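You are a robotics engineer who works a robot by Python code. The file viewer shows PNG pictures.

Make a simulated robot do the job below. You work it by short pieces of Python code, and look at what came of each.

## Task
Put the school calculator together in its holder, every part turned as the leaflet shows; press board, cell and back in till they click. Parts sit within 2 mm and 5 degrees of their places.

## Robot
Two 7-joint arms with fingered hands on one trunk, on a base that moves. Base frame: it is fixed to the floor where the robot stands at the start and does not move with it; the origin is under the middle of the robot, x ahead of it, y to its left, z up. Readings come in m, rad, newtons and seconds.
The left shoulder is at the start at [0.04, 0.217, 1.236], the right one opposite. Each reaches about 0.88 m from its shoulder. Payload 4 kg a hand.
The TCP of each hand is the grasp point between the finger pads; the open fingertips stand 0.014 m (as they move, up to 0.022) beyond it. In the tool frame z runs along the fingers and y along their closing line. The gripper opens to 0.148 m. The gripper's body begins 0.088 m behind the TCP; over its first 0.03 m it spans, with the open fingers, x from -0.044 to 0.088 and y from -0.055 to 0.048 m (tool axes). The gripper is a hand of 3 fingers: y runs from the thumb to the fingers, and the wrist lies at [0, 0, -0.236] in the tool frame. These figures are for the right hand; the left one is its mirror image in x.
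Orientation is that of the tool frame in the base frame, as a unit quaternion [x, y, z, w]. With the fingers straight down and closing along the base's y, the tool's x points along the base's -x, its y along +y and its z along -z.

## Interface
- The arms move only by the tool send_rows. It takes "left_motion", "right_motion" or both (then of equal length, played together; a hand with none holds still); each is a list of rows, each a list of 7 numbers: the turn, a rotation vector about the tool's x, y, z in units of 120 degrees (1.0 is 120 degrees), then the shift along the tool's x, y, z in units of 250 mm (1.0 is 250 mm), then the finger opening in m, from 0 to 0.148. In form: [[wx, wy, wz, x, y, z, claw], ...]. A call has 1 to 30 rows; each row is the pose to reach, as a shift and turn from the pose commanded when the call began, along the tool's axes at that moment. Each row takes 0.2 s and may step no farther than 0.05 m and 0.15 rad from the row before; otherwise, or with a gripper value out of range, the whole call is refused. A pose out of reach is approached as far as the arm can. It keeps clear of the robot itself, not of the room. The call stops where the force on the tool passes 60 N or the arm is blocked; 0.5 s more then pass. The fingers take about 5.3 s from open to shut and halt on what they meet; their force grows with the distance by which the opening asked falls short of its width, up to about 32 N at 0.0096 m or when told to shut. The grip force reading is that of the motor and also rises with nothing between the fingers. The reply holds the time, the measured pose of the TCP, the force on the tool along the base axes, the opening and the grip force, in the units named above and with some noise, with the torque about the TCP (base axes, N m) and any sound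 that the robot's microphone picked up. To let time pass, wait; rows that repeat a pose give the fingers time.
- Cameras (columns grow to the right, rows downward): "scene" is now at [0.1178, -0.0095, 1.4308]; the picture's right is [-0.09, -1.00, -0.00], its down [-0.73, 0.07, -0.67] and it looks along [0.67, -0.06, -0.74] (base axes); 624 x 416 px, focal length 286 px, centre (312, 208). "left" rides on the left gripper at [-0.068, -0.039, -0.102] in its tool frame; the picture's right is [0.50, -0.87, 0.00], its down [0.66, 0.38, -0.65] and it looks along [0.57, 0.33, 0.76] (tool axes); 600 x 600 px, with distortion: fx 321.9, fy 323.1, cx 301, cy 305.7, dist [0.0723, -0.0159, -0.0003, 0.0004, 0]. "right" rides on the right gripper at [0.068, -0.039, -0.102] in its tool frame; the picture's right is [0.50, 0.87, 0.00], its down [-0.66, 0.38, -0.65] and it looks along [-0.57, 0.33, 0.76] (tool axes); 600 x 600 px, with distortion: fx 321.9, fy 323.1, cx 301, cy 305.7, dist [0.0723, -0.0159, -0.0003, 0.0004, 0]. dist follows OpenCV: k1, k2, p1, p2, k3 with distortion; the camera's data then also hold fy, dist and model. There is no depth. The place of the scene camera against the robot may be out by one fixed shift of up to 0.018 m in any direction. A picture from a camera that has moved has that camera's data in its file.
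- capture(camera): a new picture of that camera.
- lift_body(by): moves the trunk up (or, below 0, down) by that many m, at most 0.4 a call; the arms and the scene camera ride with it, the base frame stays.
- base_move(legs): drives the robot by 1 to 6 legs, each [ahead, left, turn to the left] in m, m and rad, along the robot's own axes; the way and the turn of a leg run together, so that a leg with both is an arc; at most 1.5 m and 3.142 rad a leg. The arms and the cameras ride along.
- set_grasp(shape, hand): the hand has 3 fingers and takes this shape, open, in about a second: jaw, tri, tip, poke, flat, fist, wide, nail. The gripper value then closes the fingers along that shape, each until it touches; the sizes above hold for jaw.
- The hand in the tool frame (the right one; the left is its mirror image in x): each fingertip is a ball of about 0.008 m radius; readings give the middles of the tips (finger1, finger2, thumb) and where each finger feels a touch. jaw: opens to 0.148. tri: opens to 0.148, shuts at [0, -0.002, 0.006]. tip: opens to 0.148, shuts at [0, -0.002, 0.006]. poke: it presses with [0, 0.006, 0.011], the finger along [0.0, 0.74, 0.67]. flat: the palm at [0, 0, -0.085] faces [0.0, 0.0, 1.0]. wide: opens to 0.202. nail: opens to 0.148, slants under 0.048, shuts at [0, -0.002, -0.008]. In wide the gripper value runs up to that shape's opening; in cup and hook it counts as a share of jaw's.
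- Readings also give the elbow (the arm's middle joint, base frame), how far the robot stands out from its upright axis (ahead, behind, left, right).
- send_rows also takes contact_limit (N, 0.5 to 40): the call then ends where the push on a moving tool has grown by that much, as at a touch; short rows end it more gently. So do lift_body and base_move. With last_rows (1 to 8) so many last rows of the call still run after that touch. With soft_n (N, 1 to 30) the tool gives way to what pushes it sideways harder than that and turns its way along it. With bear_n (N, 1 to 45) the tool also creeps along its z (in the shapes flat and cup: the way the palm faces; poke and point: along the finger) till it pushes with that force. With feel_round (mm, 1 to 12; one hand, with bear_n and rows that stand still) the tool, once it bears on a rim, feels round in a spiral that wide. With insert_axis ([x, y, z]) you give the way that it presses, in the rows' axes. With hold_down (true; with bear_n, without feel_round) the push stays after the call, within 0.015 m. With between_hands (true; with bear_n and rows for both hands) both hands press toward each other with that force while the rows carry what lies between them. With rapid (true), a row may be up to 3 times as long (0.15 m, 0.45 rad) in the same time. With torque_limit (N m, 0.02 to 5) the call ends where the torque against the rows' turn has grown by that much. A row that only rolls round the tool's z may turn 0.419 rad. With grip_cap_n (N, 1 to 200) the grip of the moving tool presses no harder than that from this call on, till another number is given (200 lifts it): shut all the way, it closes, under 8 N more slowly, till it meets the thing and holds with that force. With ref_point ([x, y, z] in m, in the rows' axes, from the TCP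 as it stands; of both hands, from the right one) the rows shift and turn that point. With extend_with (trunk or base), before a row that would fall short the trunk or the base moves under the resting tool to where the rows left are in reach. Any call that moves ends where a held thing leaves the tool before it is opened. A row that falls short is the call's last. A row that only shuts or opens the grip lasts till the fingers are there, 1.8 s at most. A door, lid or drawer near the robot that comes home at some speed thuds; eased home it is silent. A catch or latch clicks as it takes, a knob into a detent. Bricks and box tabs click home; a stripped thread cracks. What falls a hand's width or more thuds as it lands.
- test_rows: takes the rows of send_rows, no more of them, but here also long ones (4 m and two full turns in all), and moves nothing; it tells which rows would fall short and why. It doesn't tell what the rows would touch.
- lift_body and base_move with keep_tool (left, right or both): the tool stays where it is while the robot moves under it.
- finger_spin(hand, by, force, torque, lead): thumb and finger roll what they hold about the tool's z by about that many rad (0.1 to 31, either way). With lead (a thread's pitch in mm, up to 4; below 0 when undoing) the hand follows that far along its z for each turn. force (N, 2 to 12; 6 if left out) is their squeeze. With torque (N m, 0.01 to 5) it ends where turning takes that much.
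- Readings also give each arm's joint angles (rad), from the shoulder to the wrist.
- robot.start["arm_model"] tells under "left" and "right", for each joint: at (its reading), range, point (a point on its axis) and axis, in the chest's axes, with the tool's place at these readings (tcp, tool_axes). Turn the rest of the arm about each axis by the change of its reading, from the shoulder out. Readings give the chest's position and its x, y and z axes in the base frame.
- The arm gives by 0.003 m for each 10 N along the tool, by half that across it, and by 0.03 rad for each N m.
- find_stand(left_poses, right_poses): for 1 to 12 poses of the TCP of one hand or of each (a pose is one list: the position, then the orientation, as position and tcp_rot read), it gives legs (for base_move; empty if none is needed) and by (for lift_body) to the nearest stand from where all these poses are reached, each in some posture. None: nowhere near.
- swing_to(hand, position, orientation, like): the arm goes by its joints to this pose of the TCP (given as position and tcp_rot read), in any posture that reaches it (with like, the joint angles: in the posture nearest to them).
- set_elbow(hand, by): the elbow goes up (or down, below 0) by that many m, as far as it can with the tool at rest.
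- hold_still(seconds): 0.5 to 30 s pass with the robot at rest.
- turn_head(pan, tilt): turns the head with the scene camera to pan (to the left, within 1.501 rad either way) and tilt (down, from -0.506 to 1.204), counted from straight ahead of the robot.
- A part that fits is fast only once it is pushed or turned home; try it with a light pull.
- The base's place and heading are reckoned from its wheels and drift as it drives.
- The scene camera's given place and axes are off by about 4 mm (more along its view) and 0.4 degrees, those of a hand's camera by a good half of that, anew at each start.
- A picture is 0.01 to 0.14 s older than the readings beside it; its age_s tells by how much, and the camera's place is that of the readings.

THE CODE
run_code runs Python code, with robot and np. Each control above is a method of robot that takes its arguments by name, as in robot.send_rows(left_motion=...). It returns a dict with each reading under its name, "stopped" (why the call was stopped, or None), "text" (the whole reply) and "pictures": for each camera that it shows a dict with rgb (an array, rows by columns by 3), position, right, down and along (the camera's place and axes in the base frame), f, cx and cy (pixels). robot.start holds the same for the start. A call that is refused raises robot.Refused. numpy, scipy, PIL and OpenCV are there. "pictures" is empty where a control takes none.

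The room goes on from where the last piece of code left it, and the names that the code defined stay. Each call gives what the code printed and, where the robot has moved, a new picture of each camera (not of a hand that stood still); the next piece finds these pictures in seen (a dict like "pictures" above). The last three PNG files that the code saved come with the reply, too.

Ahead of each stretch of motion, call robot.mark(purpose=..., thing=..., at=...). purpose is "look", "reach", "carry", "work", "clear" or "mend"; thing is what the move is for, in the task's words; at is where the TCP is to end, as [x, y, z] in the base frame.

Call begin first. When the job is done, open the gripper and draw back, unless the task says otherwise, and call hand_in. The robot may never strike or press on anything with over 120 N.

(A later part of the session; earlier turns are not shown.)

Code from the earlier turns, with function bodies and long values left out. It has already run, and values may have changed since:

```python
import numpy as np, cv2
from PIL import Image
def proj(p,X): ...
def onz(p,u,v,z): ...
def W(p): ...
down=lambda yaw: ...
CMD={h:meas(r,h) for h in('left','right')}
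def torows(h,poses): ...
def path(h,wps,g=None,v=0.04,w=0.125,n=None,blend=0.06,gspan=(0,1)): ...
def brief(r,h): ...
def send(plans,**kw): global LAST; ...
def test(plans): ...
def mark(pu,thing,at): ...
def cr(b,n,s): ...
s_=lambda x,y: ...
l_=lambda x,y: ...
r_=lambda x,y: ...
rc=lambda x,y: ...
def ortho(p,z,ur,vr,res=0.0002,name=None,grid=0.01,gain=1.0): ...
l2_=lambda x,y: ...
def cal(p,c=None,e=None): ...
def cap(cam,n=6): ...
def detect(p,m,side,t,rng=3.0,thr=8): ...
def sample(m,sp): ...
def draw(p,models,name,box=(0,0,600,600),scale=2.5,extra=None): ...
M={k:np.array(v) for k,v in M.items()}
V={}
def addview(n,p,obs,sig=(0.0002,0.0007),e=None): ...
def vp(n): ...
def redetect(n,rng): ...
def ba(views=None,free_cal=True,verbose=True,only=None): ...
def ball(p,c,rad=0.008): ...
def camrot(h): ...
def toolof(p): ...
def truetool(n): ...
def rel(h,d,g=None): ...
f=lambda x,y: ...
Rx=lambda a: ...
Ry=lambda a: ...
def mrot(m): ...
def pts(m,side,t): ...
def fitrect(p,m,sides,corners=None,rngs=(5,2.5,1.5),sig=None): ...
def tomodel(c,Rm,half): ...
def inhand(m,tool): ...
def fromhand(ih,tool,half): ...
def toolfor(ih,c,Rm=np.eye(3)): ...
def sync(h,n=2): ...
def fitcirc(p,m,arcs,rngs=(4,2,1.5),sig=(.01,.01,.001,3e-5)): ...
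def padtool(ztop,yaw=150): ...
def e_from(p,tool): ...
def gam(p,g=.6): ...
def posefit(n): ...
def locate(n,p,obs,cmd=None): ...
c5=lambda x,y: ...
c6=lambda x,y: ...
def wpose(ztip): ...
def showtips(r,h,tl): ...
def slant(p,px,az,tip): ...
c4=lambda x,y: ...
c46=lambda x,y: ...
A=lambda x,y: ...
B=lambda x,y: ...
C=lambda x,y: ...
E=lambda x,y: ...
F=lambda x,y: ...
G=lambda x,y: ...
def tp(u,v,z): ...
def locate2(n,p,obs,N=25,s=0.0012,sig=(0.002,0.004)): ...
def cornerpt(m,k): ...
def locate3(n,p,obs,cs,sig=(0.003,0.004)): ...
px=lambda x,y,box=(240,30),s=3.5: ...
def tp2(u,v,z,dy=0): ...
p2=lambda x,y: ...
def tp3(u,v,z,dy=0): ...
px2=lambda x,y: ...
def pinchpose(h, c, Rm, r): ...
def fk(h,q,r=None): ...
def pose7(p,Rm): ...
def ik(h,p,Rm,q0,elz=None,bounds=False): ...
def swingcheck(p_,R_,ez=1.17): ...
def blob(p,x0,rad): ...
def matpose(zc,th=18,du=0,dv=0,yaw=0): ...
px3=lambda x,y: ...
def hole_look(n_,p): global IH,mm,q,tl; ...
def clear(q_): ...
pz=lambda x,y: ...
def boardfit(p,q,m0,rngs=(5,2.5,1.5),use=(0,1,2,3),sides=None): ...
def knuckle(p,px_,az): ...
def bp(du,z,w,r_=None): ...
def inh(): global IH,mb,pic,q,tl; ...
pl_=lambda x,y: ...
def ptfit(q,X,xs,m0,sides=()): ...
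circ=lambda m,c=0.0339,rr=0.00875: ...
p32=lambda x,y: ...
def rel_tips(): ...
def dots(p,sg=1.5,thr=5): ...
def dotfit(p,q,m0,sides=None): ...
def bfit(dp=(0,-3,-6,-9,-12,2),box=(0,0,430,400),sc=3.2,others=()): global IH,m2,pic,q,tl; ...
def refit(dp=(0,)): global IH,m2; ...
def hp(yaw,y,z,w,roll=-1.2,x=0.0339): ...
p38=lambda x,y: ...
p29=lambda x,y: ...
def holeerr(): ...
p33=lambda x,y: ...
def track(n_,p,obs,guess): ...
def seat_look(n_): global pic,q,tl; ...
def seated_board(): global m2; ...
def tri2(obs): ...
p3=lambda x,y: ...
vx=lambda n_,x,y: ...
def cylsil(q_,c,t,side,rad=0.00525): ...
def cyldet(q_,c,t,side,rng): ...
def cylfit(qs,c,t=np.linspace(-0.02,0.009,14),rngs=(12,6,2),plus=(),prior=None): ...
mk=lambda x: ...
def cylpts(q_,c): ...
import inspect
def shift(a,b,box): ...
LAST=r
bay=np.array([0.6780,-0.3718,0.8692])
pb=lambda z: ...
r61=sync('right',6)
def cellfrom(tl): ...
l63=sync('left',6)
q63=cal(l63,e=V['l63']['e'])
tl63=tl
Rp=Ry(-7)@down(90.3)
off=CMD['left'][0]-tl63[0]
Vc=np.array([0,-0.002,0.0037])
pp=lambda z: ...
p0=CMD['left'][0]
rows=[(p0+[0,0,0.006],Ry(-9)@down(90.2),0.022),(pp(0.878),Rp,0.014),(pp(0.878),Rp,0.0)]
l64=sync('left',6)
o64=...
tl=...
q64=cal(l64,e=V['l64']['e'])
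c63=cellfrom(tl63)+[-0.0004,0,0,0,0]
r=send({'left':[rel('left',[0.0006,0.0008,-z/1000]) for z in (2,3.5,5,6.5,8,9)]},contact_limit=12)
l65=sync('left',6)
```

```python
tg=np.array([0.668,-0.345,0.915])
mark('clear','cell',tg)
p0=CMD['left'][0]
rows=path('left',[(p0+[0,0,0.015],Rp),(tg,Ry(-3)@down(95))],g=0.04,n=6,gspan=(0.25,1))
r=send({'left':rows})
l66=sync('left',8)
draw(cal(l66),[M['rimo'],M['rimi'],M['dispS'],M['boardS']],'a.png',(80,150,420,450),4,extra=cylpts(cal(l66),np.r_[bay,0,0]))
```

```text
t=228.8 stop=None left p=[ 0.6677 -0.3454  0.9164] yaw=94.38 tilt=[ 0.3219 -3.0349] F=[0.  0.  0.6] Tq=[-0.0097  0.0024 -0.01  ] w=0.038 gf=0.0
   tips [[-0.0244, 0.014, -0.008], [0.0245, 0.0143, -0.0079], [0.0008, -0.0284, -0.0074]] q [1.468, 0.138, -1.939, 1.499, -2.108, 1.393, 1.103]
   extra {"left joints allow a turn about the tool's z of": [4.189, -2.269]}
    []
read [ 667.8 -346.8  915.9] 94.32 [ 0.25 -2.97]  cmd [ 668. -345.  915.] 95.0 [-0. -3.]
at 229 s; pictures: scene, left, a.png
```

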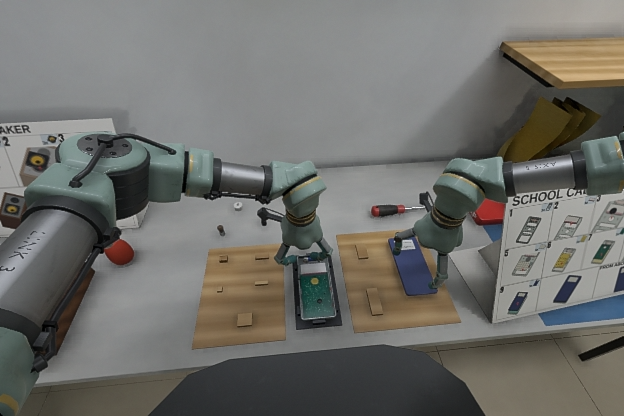

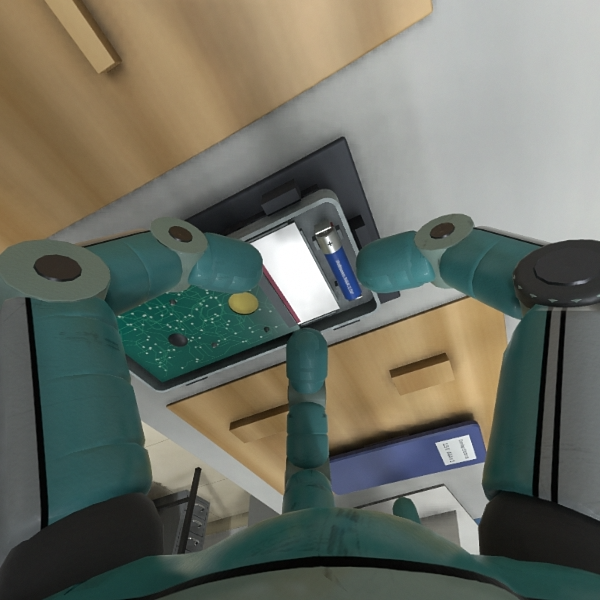

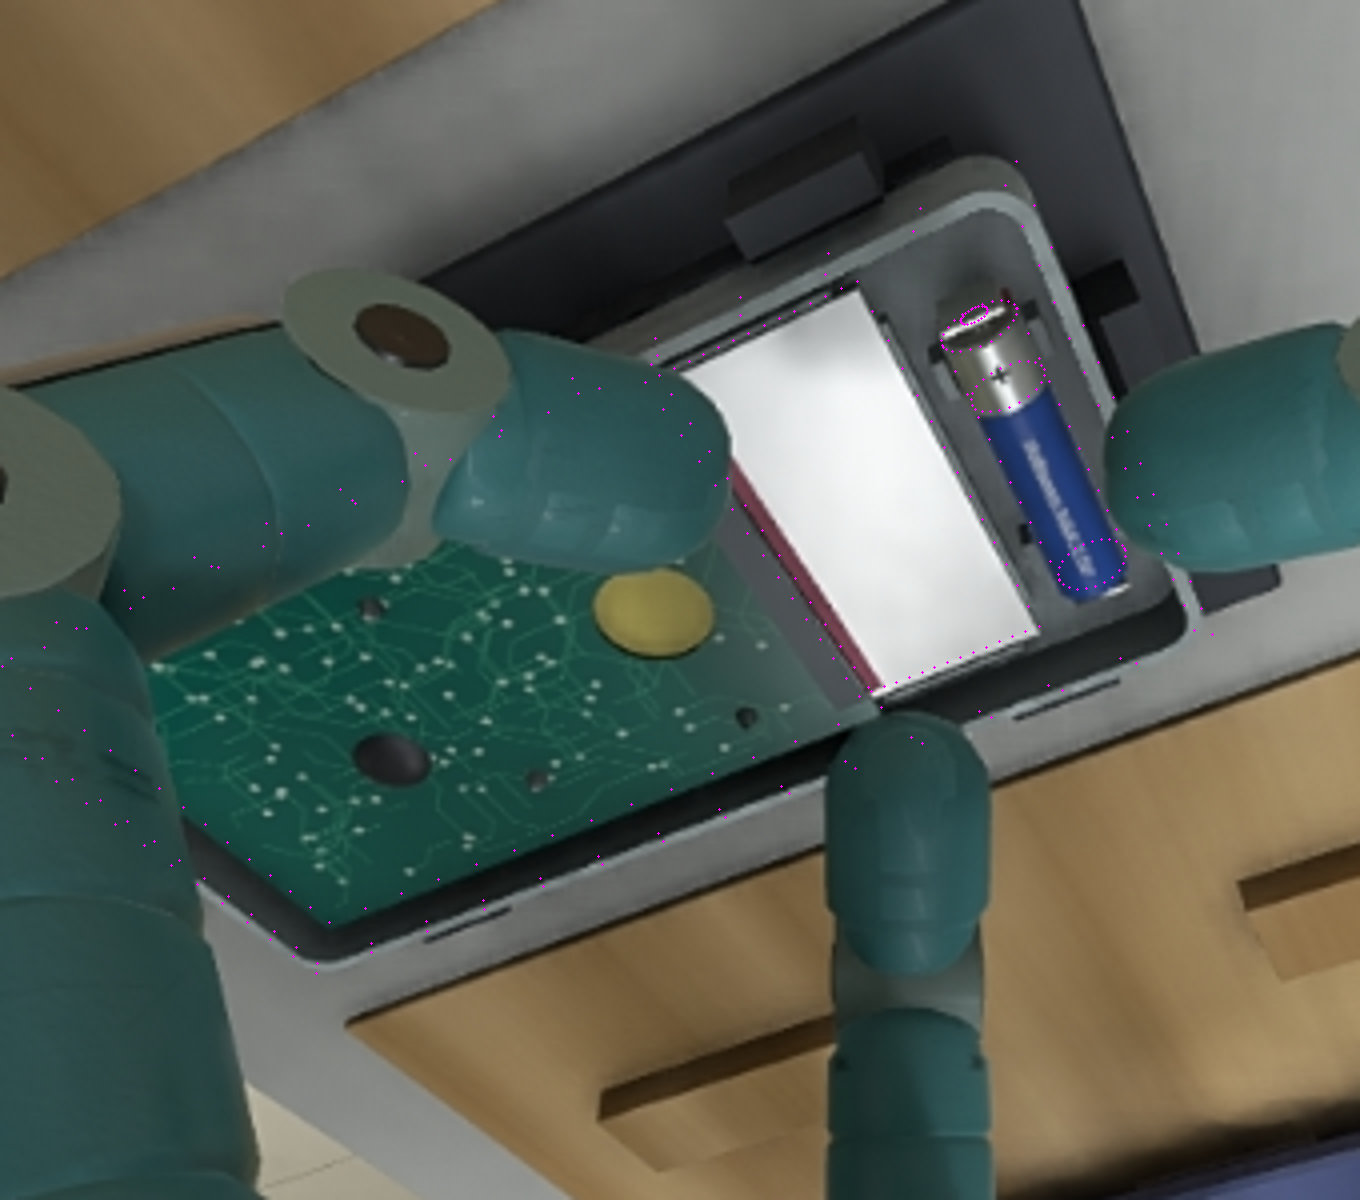

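```python
o66={'dispS':[('l',-0.6,0.95),'f','r'],'rimi':[('l',0.45,0.88),('f',0.3,0.75),('r',0.65,0.88),('r',-0.85,0.1)],'hold':[('f',0.2,0.9)],'boardS':[('r',-0.9,0.8),('n',-0.9,-0.1)],'Lmat':[('r',-0.2,0.95)]}
tl=locate3('l66',l66,o66,[('dispS','fl',px(861,290,(80,150),4)),('dispS','fr',px(1040,633,(80,150),4)),('boardS','nr',px(337,926,(80,150),4))],sig=(0.002,0.003))
q66=cal(l66,e=V['l66']['e']); tl66=tl
draw(q66,[M['rimo'],M['rimi'],M['dispS']],'a.png',(270,180,390,330),8,extra=cylpts(q66,np.r_[bay,0,0]))
def gcrop(p,box,name,scale,g=0.6):
    im=Image.fromarray(p['rgb']).crop(box); im=np.array(im.resize((int(im.width*scale),int(im.height*scale)),Image.LANCZOS)).astype(float); Image.fromarray((255*(im/255)**g).astype(np.uint8)).save(name)
gcrop(l66,(320,400,500,510),'b.png',8)
draw(cal(r61),[M['Rmat'],np.array([0.643,-0.624,0.8658,0,0.083,0.039])],'c.png',(0,0,600,420),2.4)
```

```text
corner res [-0.   0.2  0.3 -0.3 -0.4 -0.1]
l66 inliers 141 / 154 [-0.3 -1.7  0.8 -3.5  0.8  0.5]
true tool [ 667.9 -346.3  914.4] 94.32 [ 0.04 -2.93]
at 229 s; pictures: a.png, b.png, c.png
```

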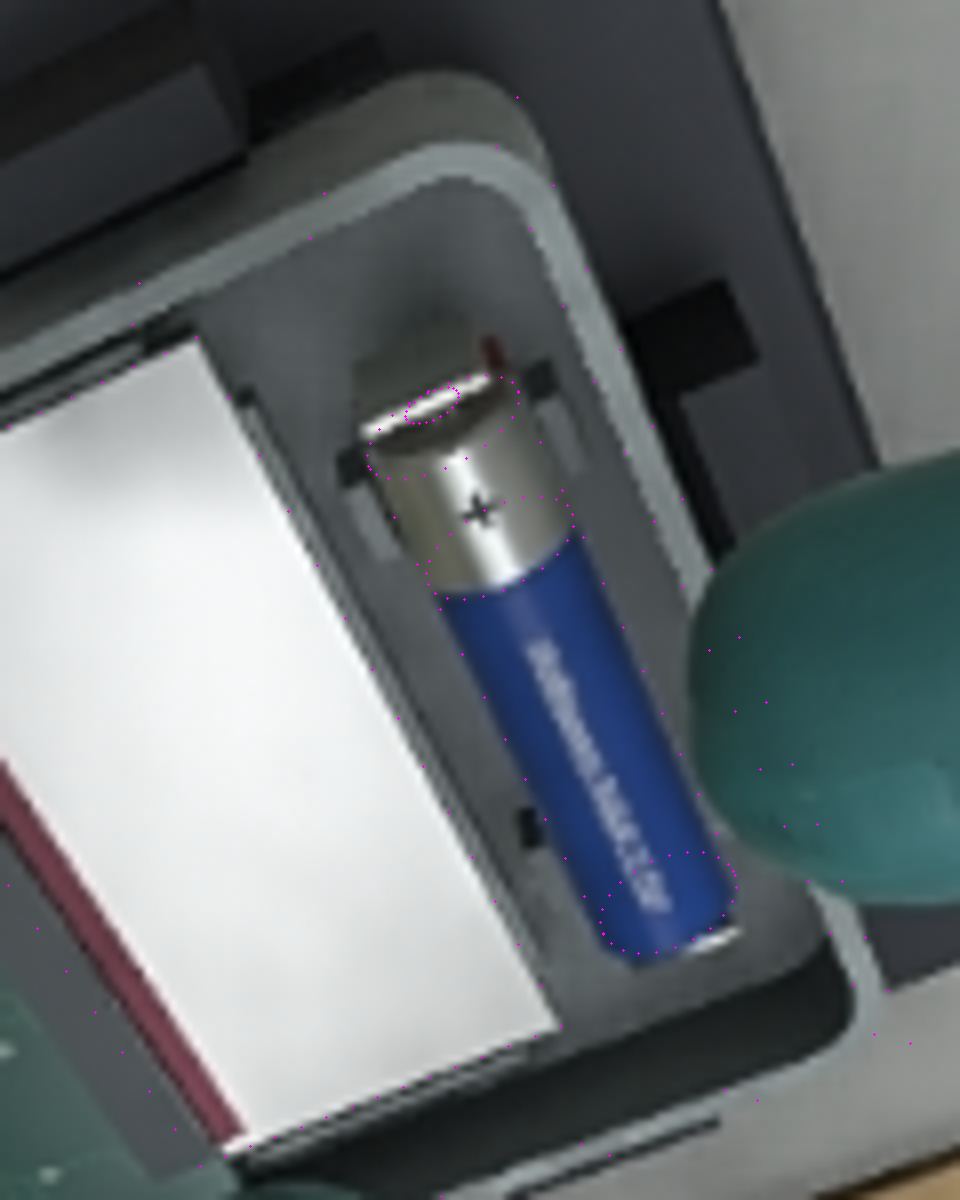

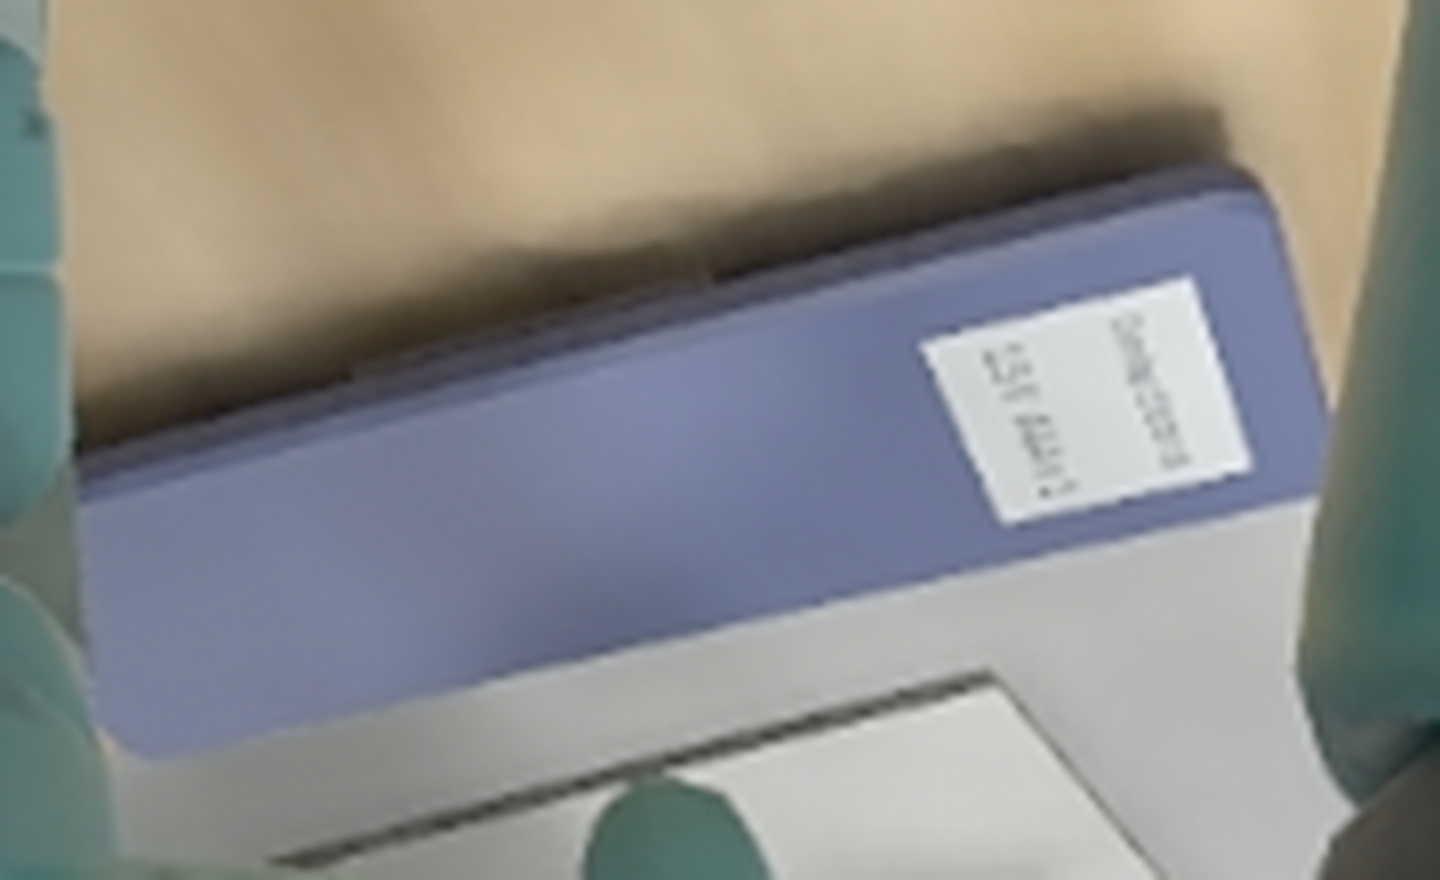

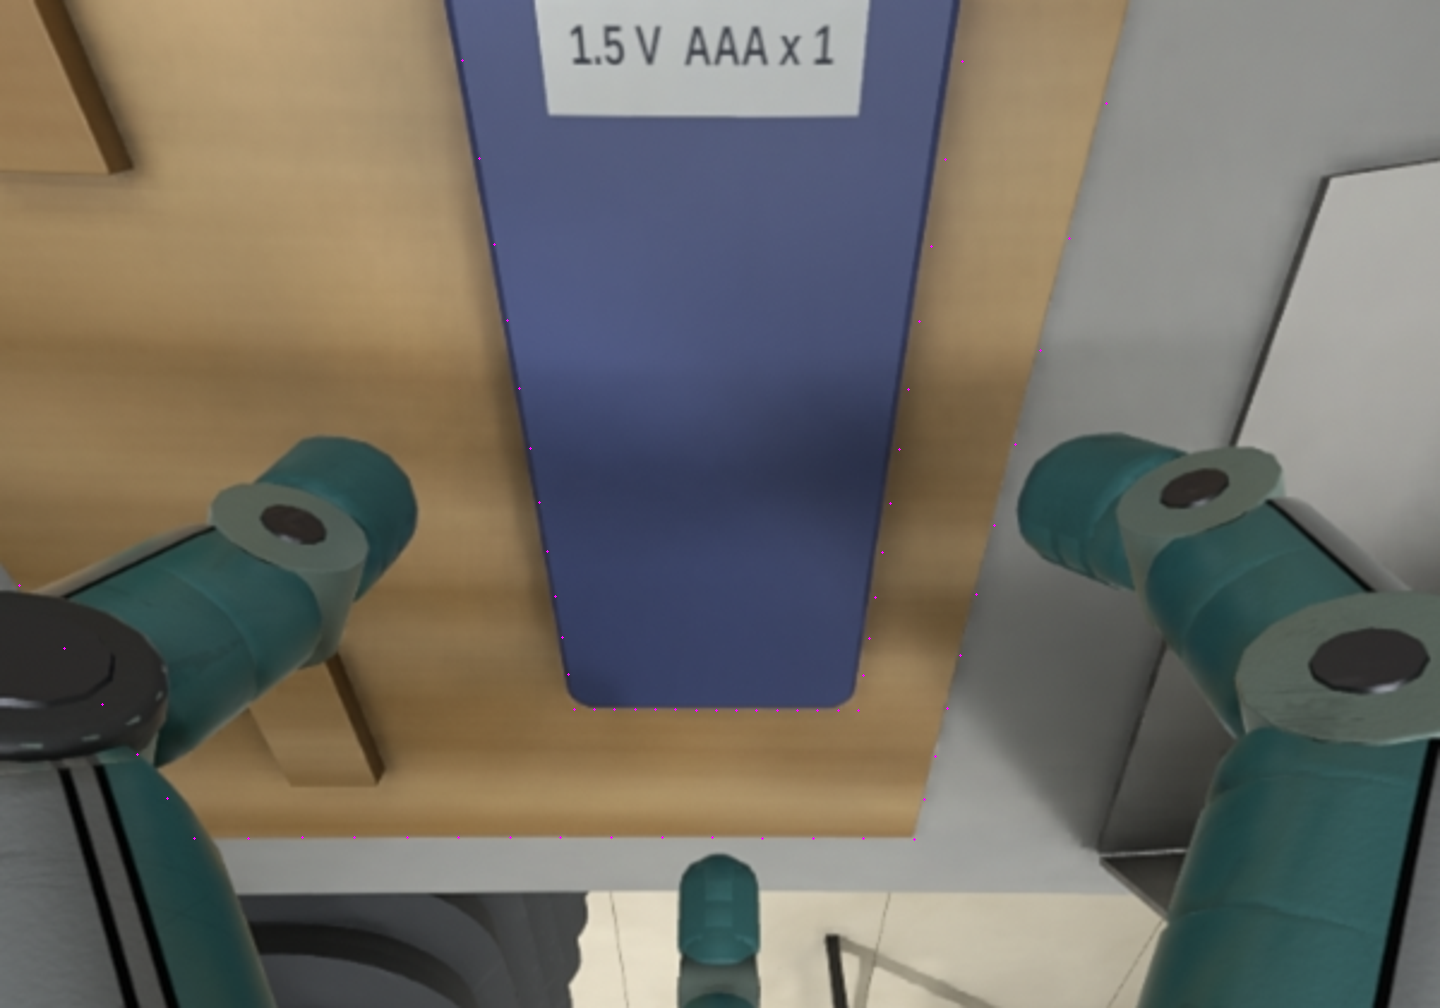

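```python
o61r={'Rmat':[('r',-0.95,-0.1),('r',0.0,0.45),('n',-0.95,0.6)]}
tr=locate3('r61',r61,o61r,[('Rmat','nr',px(914,837,(0,0),2.4))],sig=(0.001,0.002)); tr61=tr
qr61=vp('r61')
lab_r=[px(548,115,(0,0),2.4),px(859,117,(0,0),2.4)]
lab_l=[px(918,342,(320,400),8),px(1004,528,(320,400),8)]
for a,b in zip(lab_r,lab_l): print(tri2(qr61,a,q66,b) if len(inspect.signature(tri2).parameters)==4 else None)
q22=vp('r22')
draw(q22,[np.array([0.6435,-0.6233,0.8658,0,0.083,0.039])],'a.png',(0,0,600,600),2)
gcrop(l63,(320,440,490,520),'b.png',8,0.5)
draw(vp('r12'),[np.array([0.6435,-0.6233,0.8658,0,0.083,0.039])],'c.png',(0,0,600,600),2)
```

```text
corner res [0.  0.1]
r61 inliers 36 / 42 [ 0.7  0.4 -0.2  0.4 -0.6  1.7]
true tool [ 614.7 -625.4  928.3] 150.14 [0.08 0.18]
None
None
at 229 s; pictures: a.png, b.png, c.png
```

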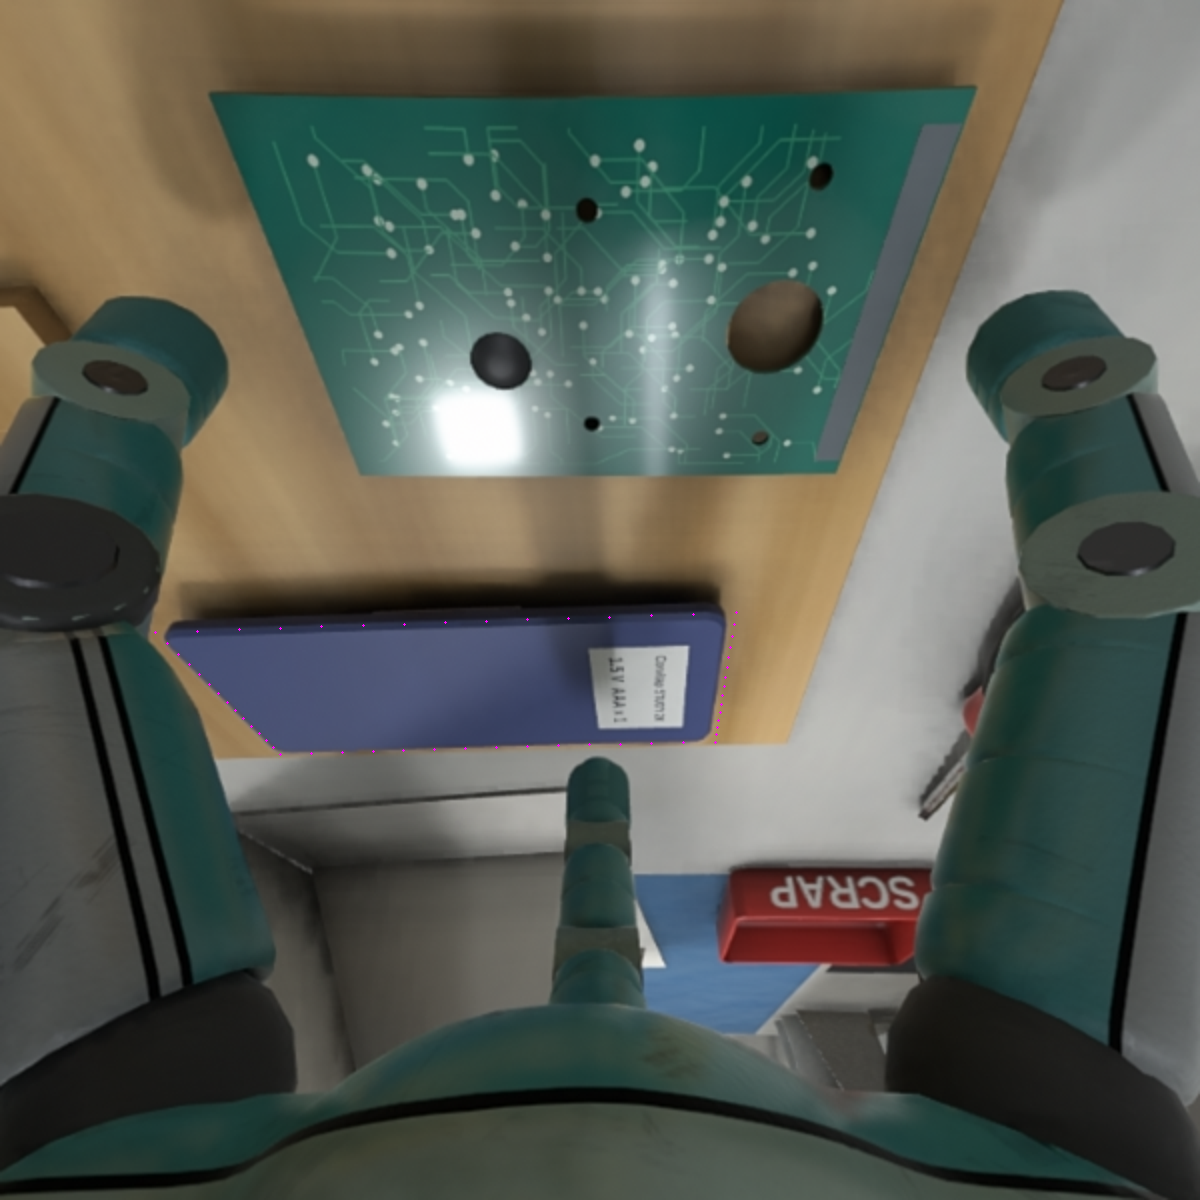

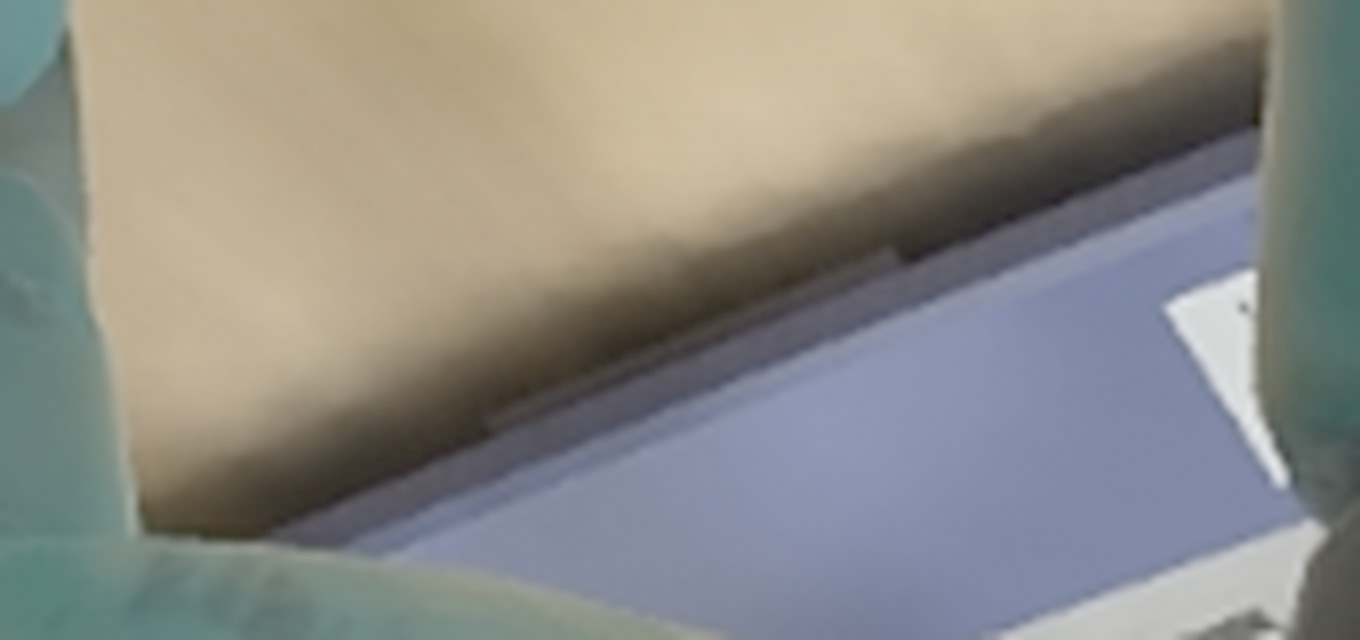

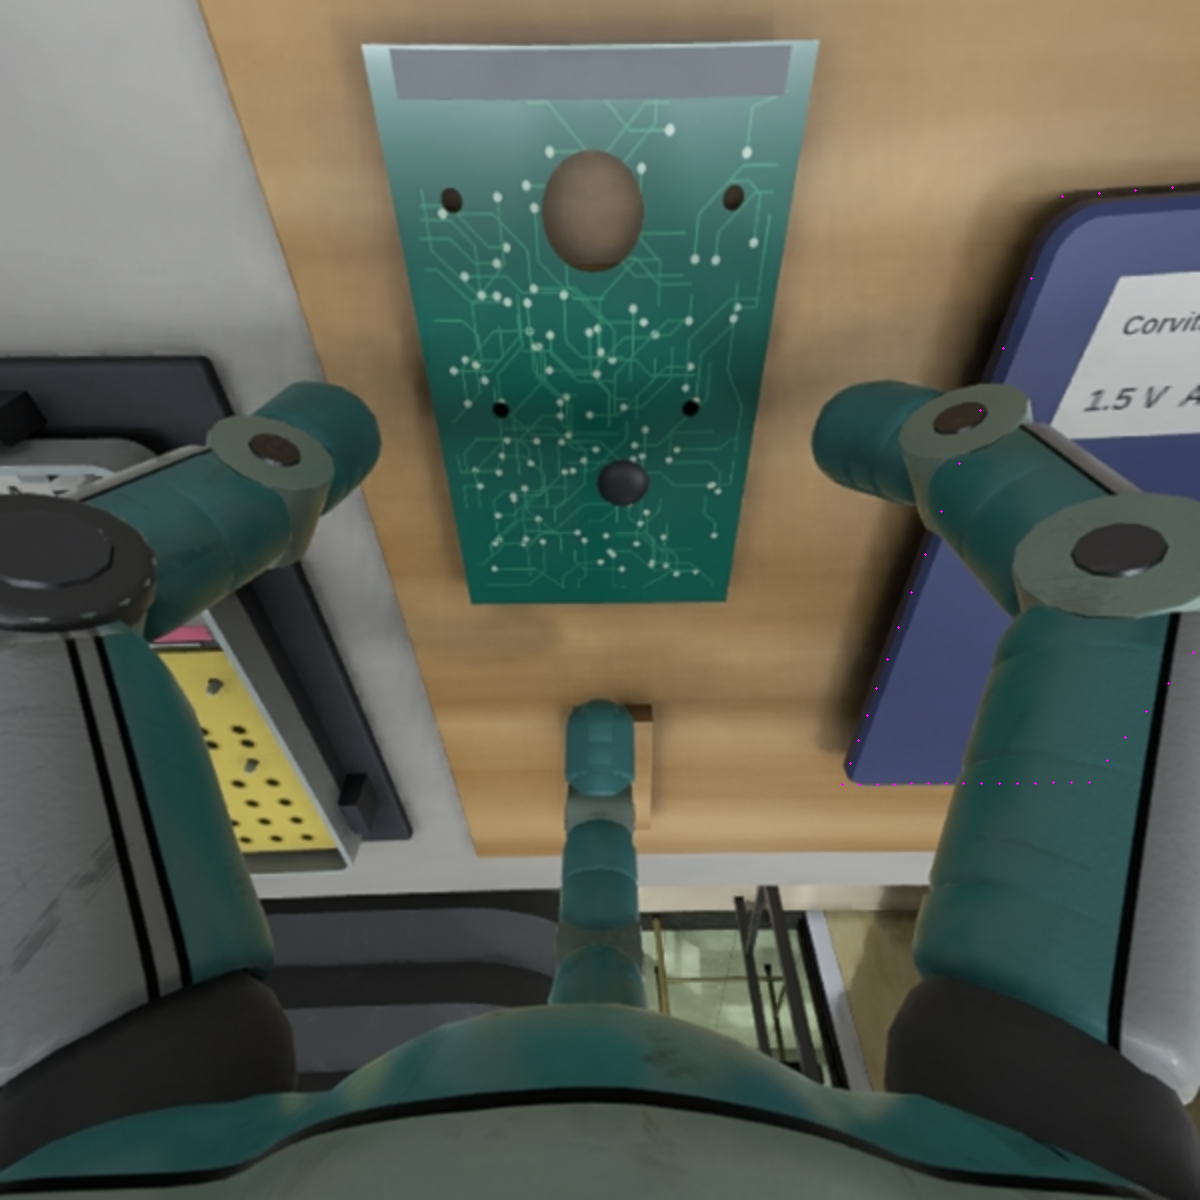

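```python
q12=vp('r12')
lab_22=[px(588,648,(0,0),2),px(598,729,(0,0),2),px(689,646,(0,0),2),px(682,727,(0,0),2)]
lab_l=[px(918,342,(320,400),8),px(1004,528,(320,400),8),px(1191,275,(320,400),8),px(1254,469,(320,400),8)]
for i in range(2): print(tri2([(qr61,lab_r[i]),(q66,lab_l[i]),(q22,lab_22[i])]),tri2([(qr61,lab_r[i]),(q22,lab_22[i])]))
print(tri2([(q12,px(1120,276,(0,0),2)),(q66,lab_l[2]),(q22,lab_22[2])]))
import matplotlib
```

```text
(array([ 0.6843, -0.5982,  0.8666]), [np.float64(0.3), np.float64(0.7), np.float64(0.9)]) (array([ 0.684 , -0.5983,  0.8666]), [np.float64(0.7), np.float64(0.4)])
(array([ 0.6842, -0.6485,  0.8673]), [np.float64(0.6), np.float64(1.0), np.float64(1.1)]) (array([ 0.6837, -0.6486,  0.8668]), [np.float64(0.9), np.float64(0.4)])
(array([ 0.7146, -0.5985,  0.8667]), [np.float64(1.3), np.float64(1.1), np.float64(1.0)])
Traceback (most recent call last):
  File "code195", line 6, in <module>
    import matplotlib
ModuleNotFoundError: No module named 'matplotlib'
at 229 s; pictures: none, as the robot has not moved
```

```python
mb=fitrect(qr61,np.array([0.643,-0.6234,0.8650,0,0.083,0.039]),[('l',-0.8,0.55),('r',-0.8,0.55)],sig=[1e-5,.02,.02,.3,3e-5,3e-5,1e-4,1e-4],rngs=(2,1.5))
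def prof(q,f,ss,ts):
    out=[]
    for s in ss:
        x=proj(q,np.array([f(s,t) for t in ts])).astype(np.float32)
        out.append(cv2.remap(q.get('rgbf',q['rgb'].astype(np.float32)).astype(np.float32),x[:,:1],x[:,1:],cv2.INTER_CUBIC).mean((0,1)))
    return np.array(out)
vl=lambda u:mb[1]+0.039+(u-mb[0])*mb[3]
zs=np.arange(0.854,0.870,0.0005)
for nm,q in (('r22',q22),('l63',q63),('l66',q66)):
    a=prof(q,lambda z,u:[u,vl(u),z],zs,np.linspace(0.675,0.695,20)); b=prof(q,lambda z,u:[u,vl(u),z],zs,np.linspace(0.63,0.655,20))
    print(nm); print(' '.join(f'{z*1000:.1f}:{x[2]:.0f}/{y[2]:.0f}' for z,x,y in zip(zs,a,b)))
us=np.arange(0.556,0.567,0.0005)
for nm,q in (('r61',qr61),('r22',q22),('r12',q12)):
    a=prof(q,lambda u,v:[u,v,0.8666],us,np.linspace(-0.595,-0.615,20)); print(nm,' '.join(f'{u*1000:.1f}:{x[0]:.0f}/{x[2]:.0f}' for u,x in zip(us,a)))
us=np.arange(0.719,0.731,0.0005)
for nm,q in (('l66',q66),('r22',q22),('r12',q12)):
    a=prof(q,lambda u,v:[u,v,0.8652],us,np.linspace(-0.595,-0.610,20)); print(nm,' '.join(f'{u*1000:.1f}:{x[0]:.0f}/{x[2]:.0f}' for u,x in zip(us,a)))
vs=np.arange(-0.003,0.0031,0.0003)
a=prof(qr61,lambda d,u:[u,vl(u)+d,0.8652],vs,np.linspace(0.66,0.69,20)); print(' '.join(f'{u*1000:.1f}:{x[0]:.0f}/{x[2]:.0f}' for u,x in zip(vs,a)))
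print([onz(q63,*px(x,y,(320,440),8),0.8595) for x,y in ((480,420),(893,245))])
```

```text
fit [ 643.  -623.3  864.8] yaw -0.08 tilt [-0. -0.] half [83. 39.] sd [0.01 0.07 0.31] [0.11 0.01 0.01] med 0.05 out 0 / 28
r22
854.0:17/15 854.5:15/13 855.0:14/11 855.5:12/9 856.0:11/8 856.5:10/7 857.0:9/6 857.5:8/5 858.0:7/5 858.5:7/4 859.0:6/3 859.5:5/2 860.0:5/4 860.5:5/14 861.0:8/26 861.5:16/30 862.0:24/29 862.5:28/29 863.0:29/30 863.5:29/31 864.0:30/33 864.5:35/40 865.0:42/53 865.5:49/66 866.0:52/72 866.5:53/74 867.0:54/76 867.5:60/87 868.0:73/105 868.5:80/118 869.0:80/120 869.5:80/120 870.0:79/120
l63
854.0:44/28 854.5:34/23 855.0:28/20 855.5:26/18 856.0:24/16 856.5:22/13 857.0:20/11 857.5:17/10 858.0:15/9 858.5:14/7 859.0:13/7 859.5:12/10 860.0:11/16 860.5:10/18 861.0:10/17 861.5:21/22 862.0:40/34 862.5:48/40 863.0:47/40 863.5:47/40 864.0:47/40 864.5:48/41 865.0:70/57 865.5:103/82 866.0:114/91 866.5:114/91 867.0:115/93 867.5:111/105 868.0:108/115 868.5:109/116 869.0:110/116 869.5:110/116 870.0:110/116
l66
854.0:45/27 854.5:37/23 855.0:31/19 855.5:27/17 856.0:24/15 856.5:23/14 857.0:21/12 857.5:19/11 858.0:17/10 858.5:16/10 859.0:14/10 859.5:13/14 860.0:11/19 860.5:10/22 861.0:15/23 861.5:27/27 862.0:41/34 862.5:47/39 863.0:48/40 863.5:47/40 864.0:48/40 864.5:57/46 865.0:78/61 865.5:100/78 866.0:110/87 866.5:111/88 867.0:111/92 867.5:109/102 868.0:108/112 868.5:108/116 869.0:109/115 869.5:110/115 870.0:110/115
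r61 556.0:139/71 556.5:139/72 557.0:138/71 557.5:136/71 558.0:135/70 558.5:134/70 559.0:132/71 559.5:131/74 560.0:126/81 560.5:118/86 561.0:95/84 561.5:71/79 562.0:60/83 562.5:54/89 563.0:55/93 563.5:54/95 564.0:54/94 564.5:54/94 565.0:54/94 565.5:54/94 566.0:54/94 566.5:54/94
r22 556.0:134/82 556.5:143/85 557.0:147/84 557.5:148/83 558.0:149/82 558.5:149/83 559.0:149/85 559.5:148/91 560.0:145/98 560.5:134/103 561.0:112/101 561.5:90/99 562.0:76/102 562.5:73/109 563.0:72/113 563.5:71/115 564.0:71/115 564.5:71/115 565.0:71/115 565.5:71/115 566.0:71/115 566.5:71/115
r12 556.0:154/82 556.5:155/83 557.0:154/82 557.5:154/83 558.0:154/84 558.5:154/85 559.0:153/89 559.5:152/94 560.0:145/98 560.5:133/99 561.0:117/97 561.5:98/95 562.0:84/94 562.5:72/96 563.0:69/100 563.5:67/105 564.0:67/107 564.5:67/108 565.0:66/109 565.5:66/109 566.0:66/109 566.5:66/109
l66 719.0:72/125 719.5:72/125 720.0:72/125 720.5:72/126 721.0:72/126 721.5:72/126 722.0:73/126 722.5:73/126 723.0:73/126 723.5:73/126 724.0:74/126 724.5:74/122 725.0:71/109 725.5:72/96 726.0:93/97 726.5:126/109 727.0:150/114 727.5:157/108 728.0:156/99 728.5:154/94 729.0:153/92 729.5:152/91 730.0:152/90 730.5:153/91 731.0:154/91
r22 719.0:69/118 719.5:70/118 720.0:70/118 720.5:70/118 721.0:70/119 721.5:71/119 722.0:71/119 722.5:72/119 723.0:71/114 723.5:67/101 724.0:71/89 724.5:100/93 725.0:136/105 725.5:150/101 726.0:151/94 726.5:149/89 727.0:150/88 727.5:151/89 728.0:153/90 728.5:154/91 729.0:156/91 729.5:156/91 730.0:156/90 730.5:155/88 731.0:156/87
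r12 719.0:80/122 719.5:81/123 720.0:78/118 720.5:77/117 721.0:78/117 721.5:74/112 722.0:74/112 722.5:74/111 723.0:64/99 723.5:42/77 724.0:41/76 724.5:40/71 725.0:45/61 725.5:47/42 726.0:28/20 726.5:31/20 727.0:63/42 727.5:78/51 728.0:81/52 728.5:78/50 729.0:80/52 729.5:80/52 730.0:77/50 730.5:82/54 731.0:79/53
-3.0:81/125 -2.7:82/125 -2.4:82/125 -2.1:82/126 -1.8:83/126 -1.5:79/121 -1.2:65/105 -0.9:53/88 -0.6:55/80 -0.3:71/81 -0.0:101/94 0.3:123/100 0.6:130/97 0.9:132/93 1.2:133/92 1.5:135/92 1.8:136/93 2.1:139/94 2.4:141/96 2.7:143/97 3.0:145/98
[array([ 0.6211, -0.585 ,  0.8595]), array([ 0.666 , -0.5843,  0.8595])]
at 229 s; pictures: none, as the robot has not moved
```

```python
names=[f'r{i}' for i in range(1,40) if isinstance(globals().get(f'r{i}'),dict) and 'rgb' in globals()[f'r{i}']]
print(names)
sh=Image.new('RGB',(7*260,5*200))
for i,n in enumerate(names[:35]):
    im=np.array(Image.fromarray(globals()[n]['rgb']).crop((40,30,560,430)).resize((260,200))); cv2.putText(im,n,(3,15),0,.55,(255,0,0),2); sh.paste(Image.fromarray(im),(i%7*260,i//7*200))
sh.save('a.png')
for n in names:
    rr=globals()[n].get('r')
    if rr: print(n,rr['t'],rr['right_shape'],rr['right_width'],rr['right_grip_force'],np.round(np.array(rr['right_fingertips'])*1000,1).tolist(),[None if c is None else np.round((np.array(c)-t)*1000,1).tolist() for t,c in zip(rr['right_fingertips'],rr.get('right_touch',[None]*3))])
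print([onz(q22,*px(x,y,(0,0),2),0.8588) for x,y in ((372,612),(522,606))])
```

```text
['r1', 'r2', 'r3', 'r4', 'r5', 'r6', 'r7', 'r8', 'r9', 'r10', 'r11', 'r12', 'r13', 'r14', 'r15', 'r16', 'r17', 'r18', 'r19', 'r20', 'r21', 'r22', 'r23', 'r24', 'r25', 'r26', 'r27', 'r30', 'r31', 'r33', 'r34', 'r35']
Traceback (most recent call last):
  File "code197", line 9, in <module>
    if rr: print(n,rr['t'],rr['right_shape'],rr['right_width'],rr['right_grip_force'],np.round(np.array(rr['right_fingertips'])*1000,1).tolist(),[None if c is None else np.round((np.array(c)-t)*1000,1).tolist() for t,c in zip(rr['right_fingertips'],rr.get('right_touch',[None]*3))])
                   ~~^^^^^
KeyError: 't'
at 229 s; pictures: a.png
```

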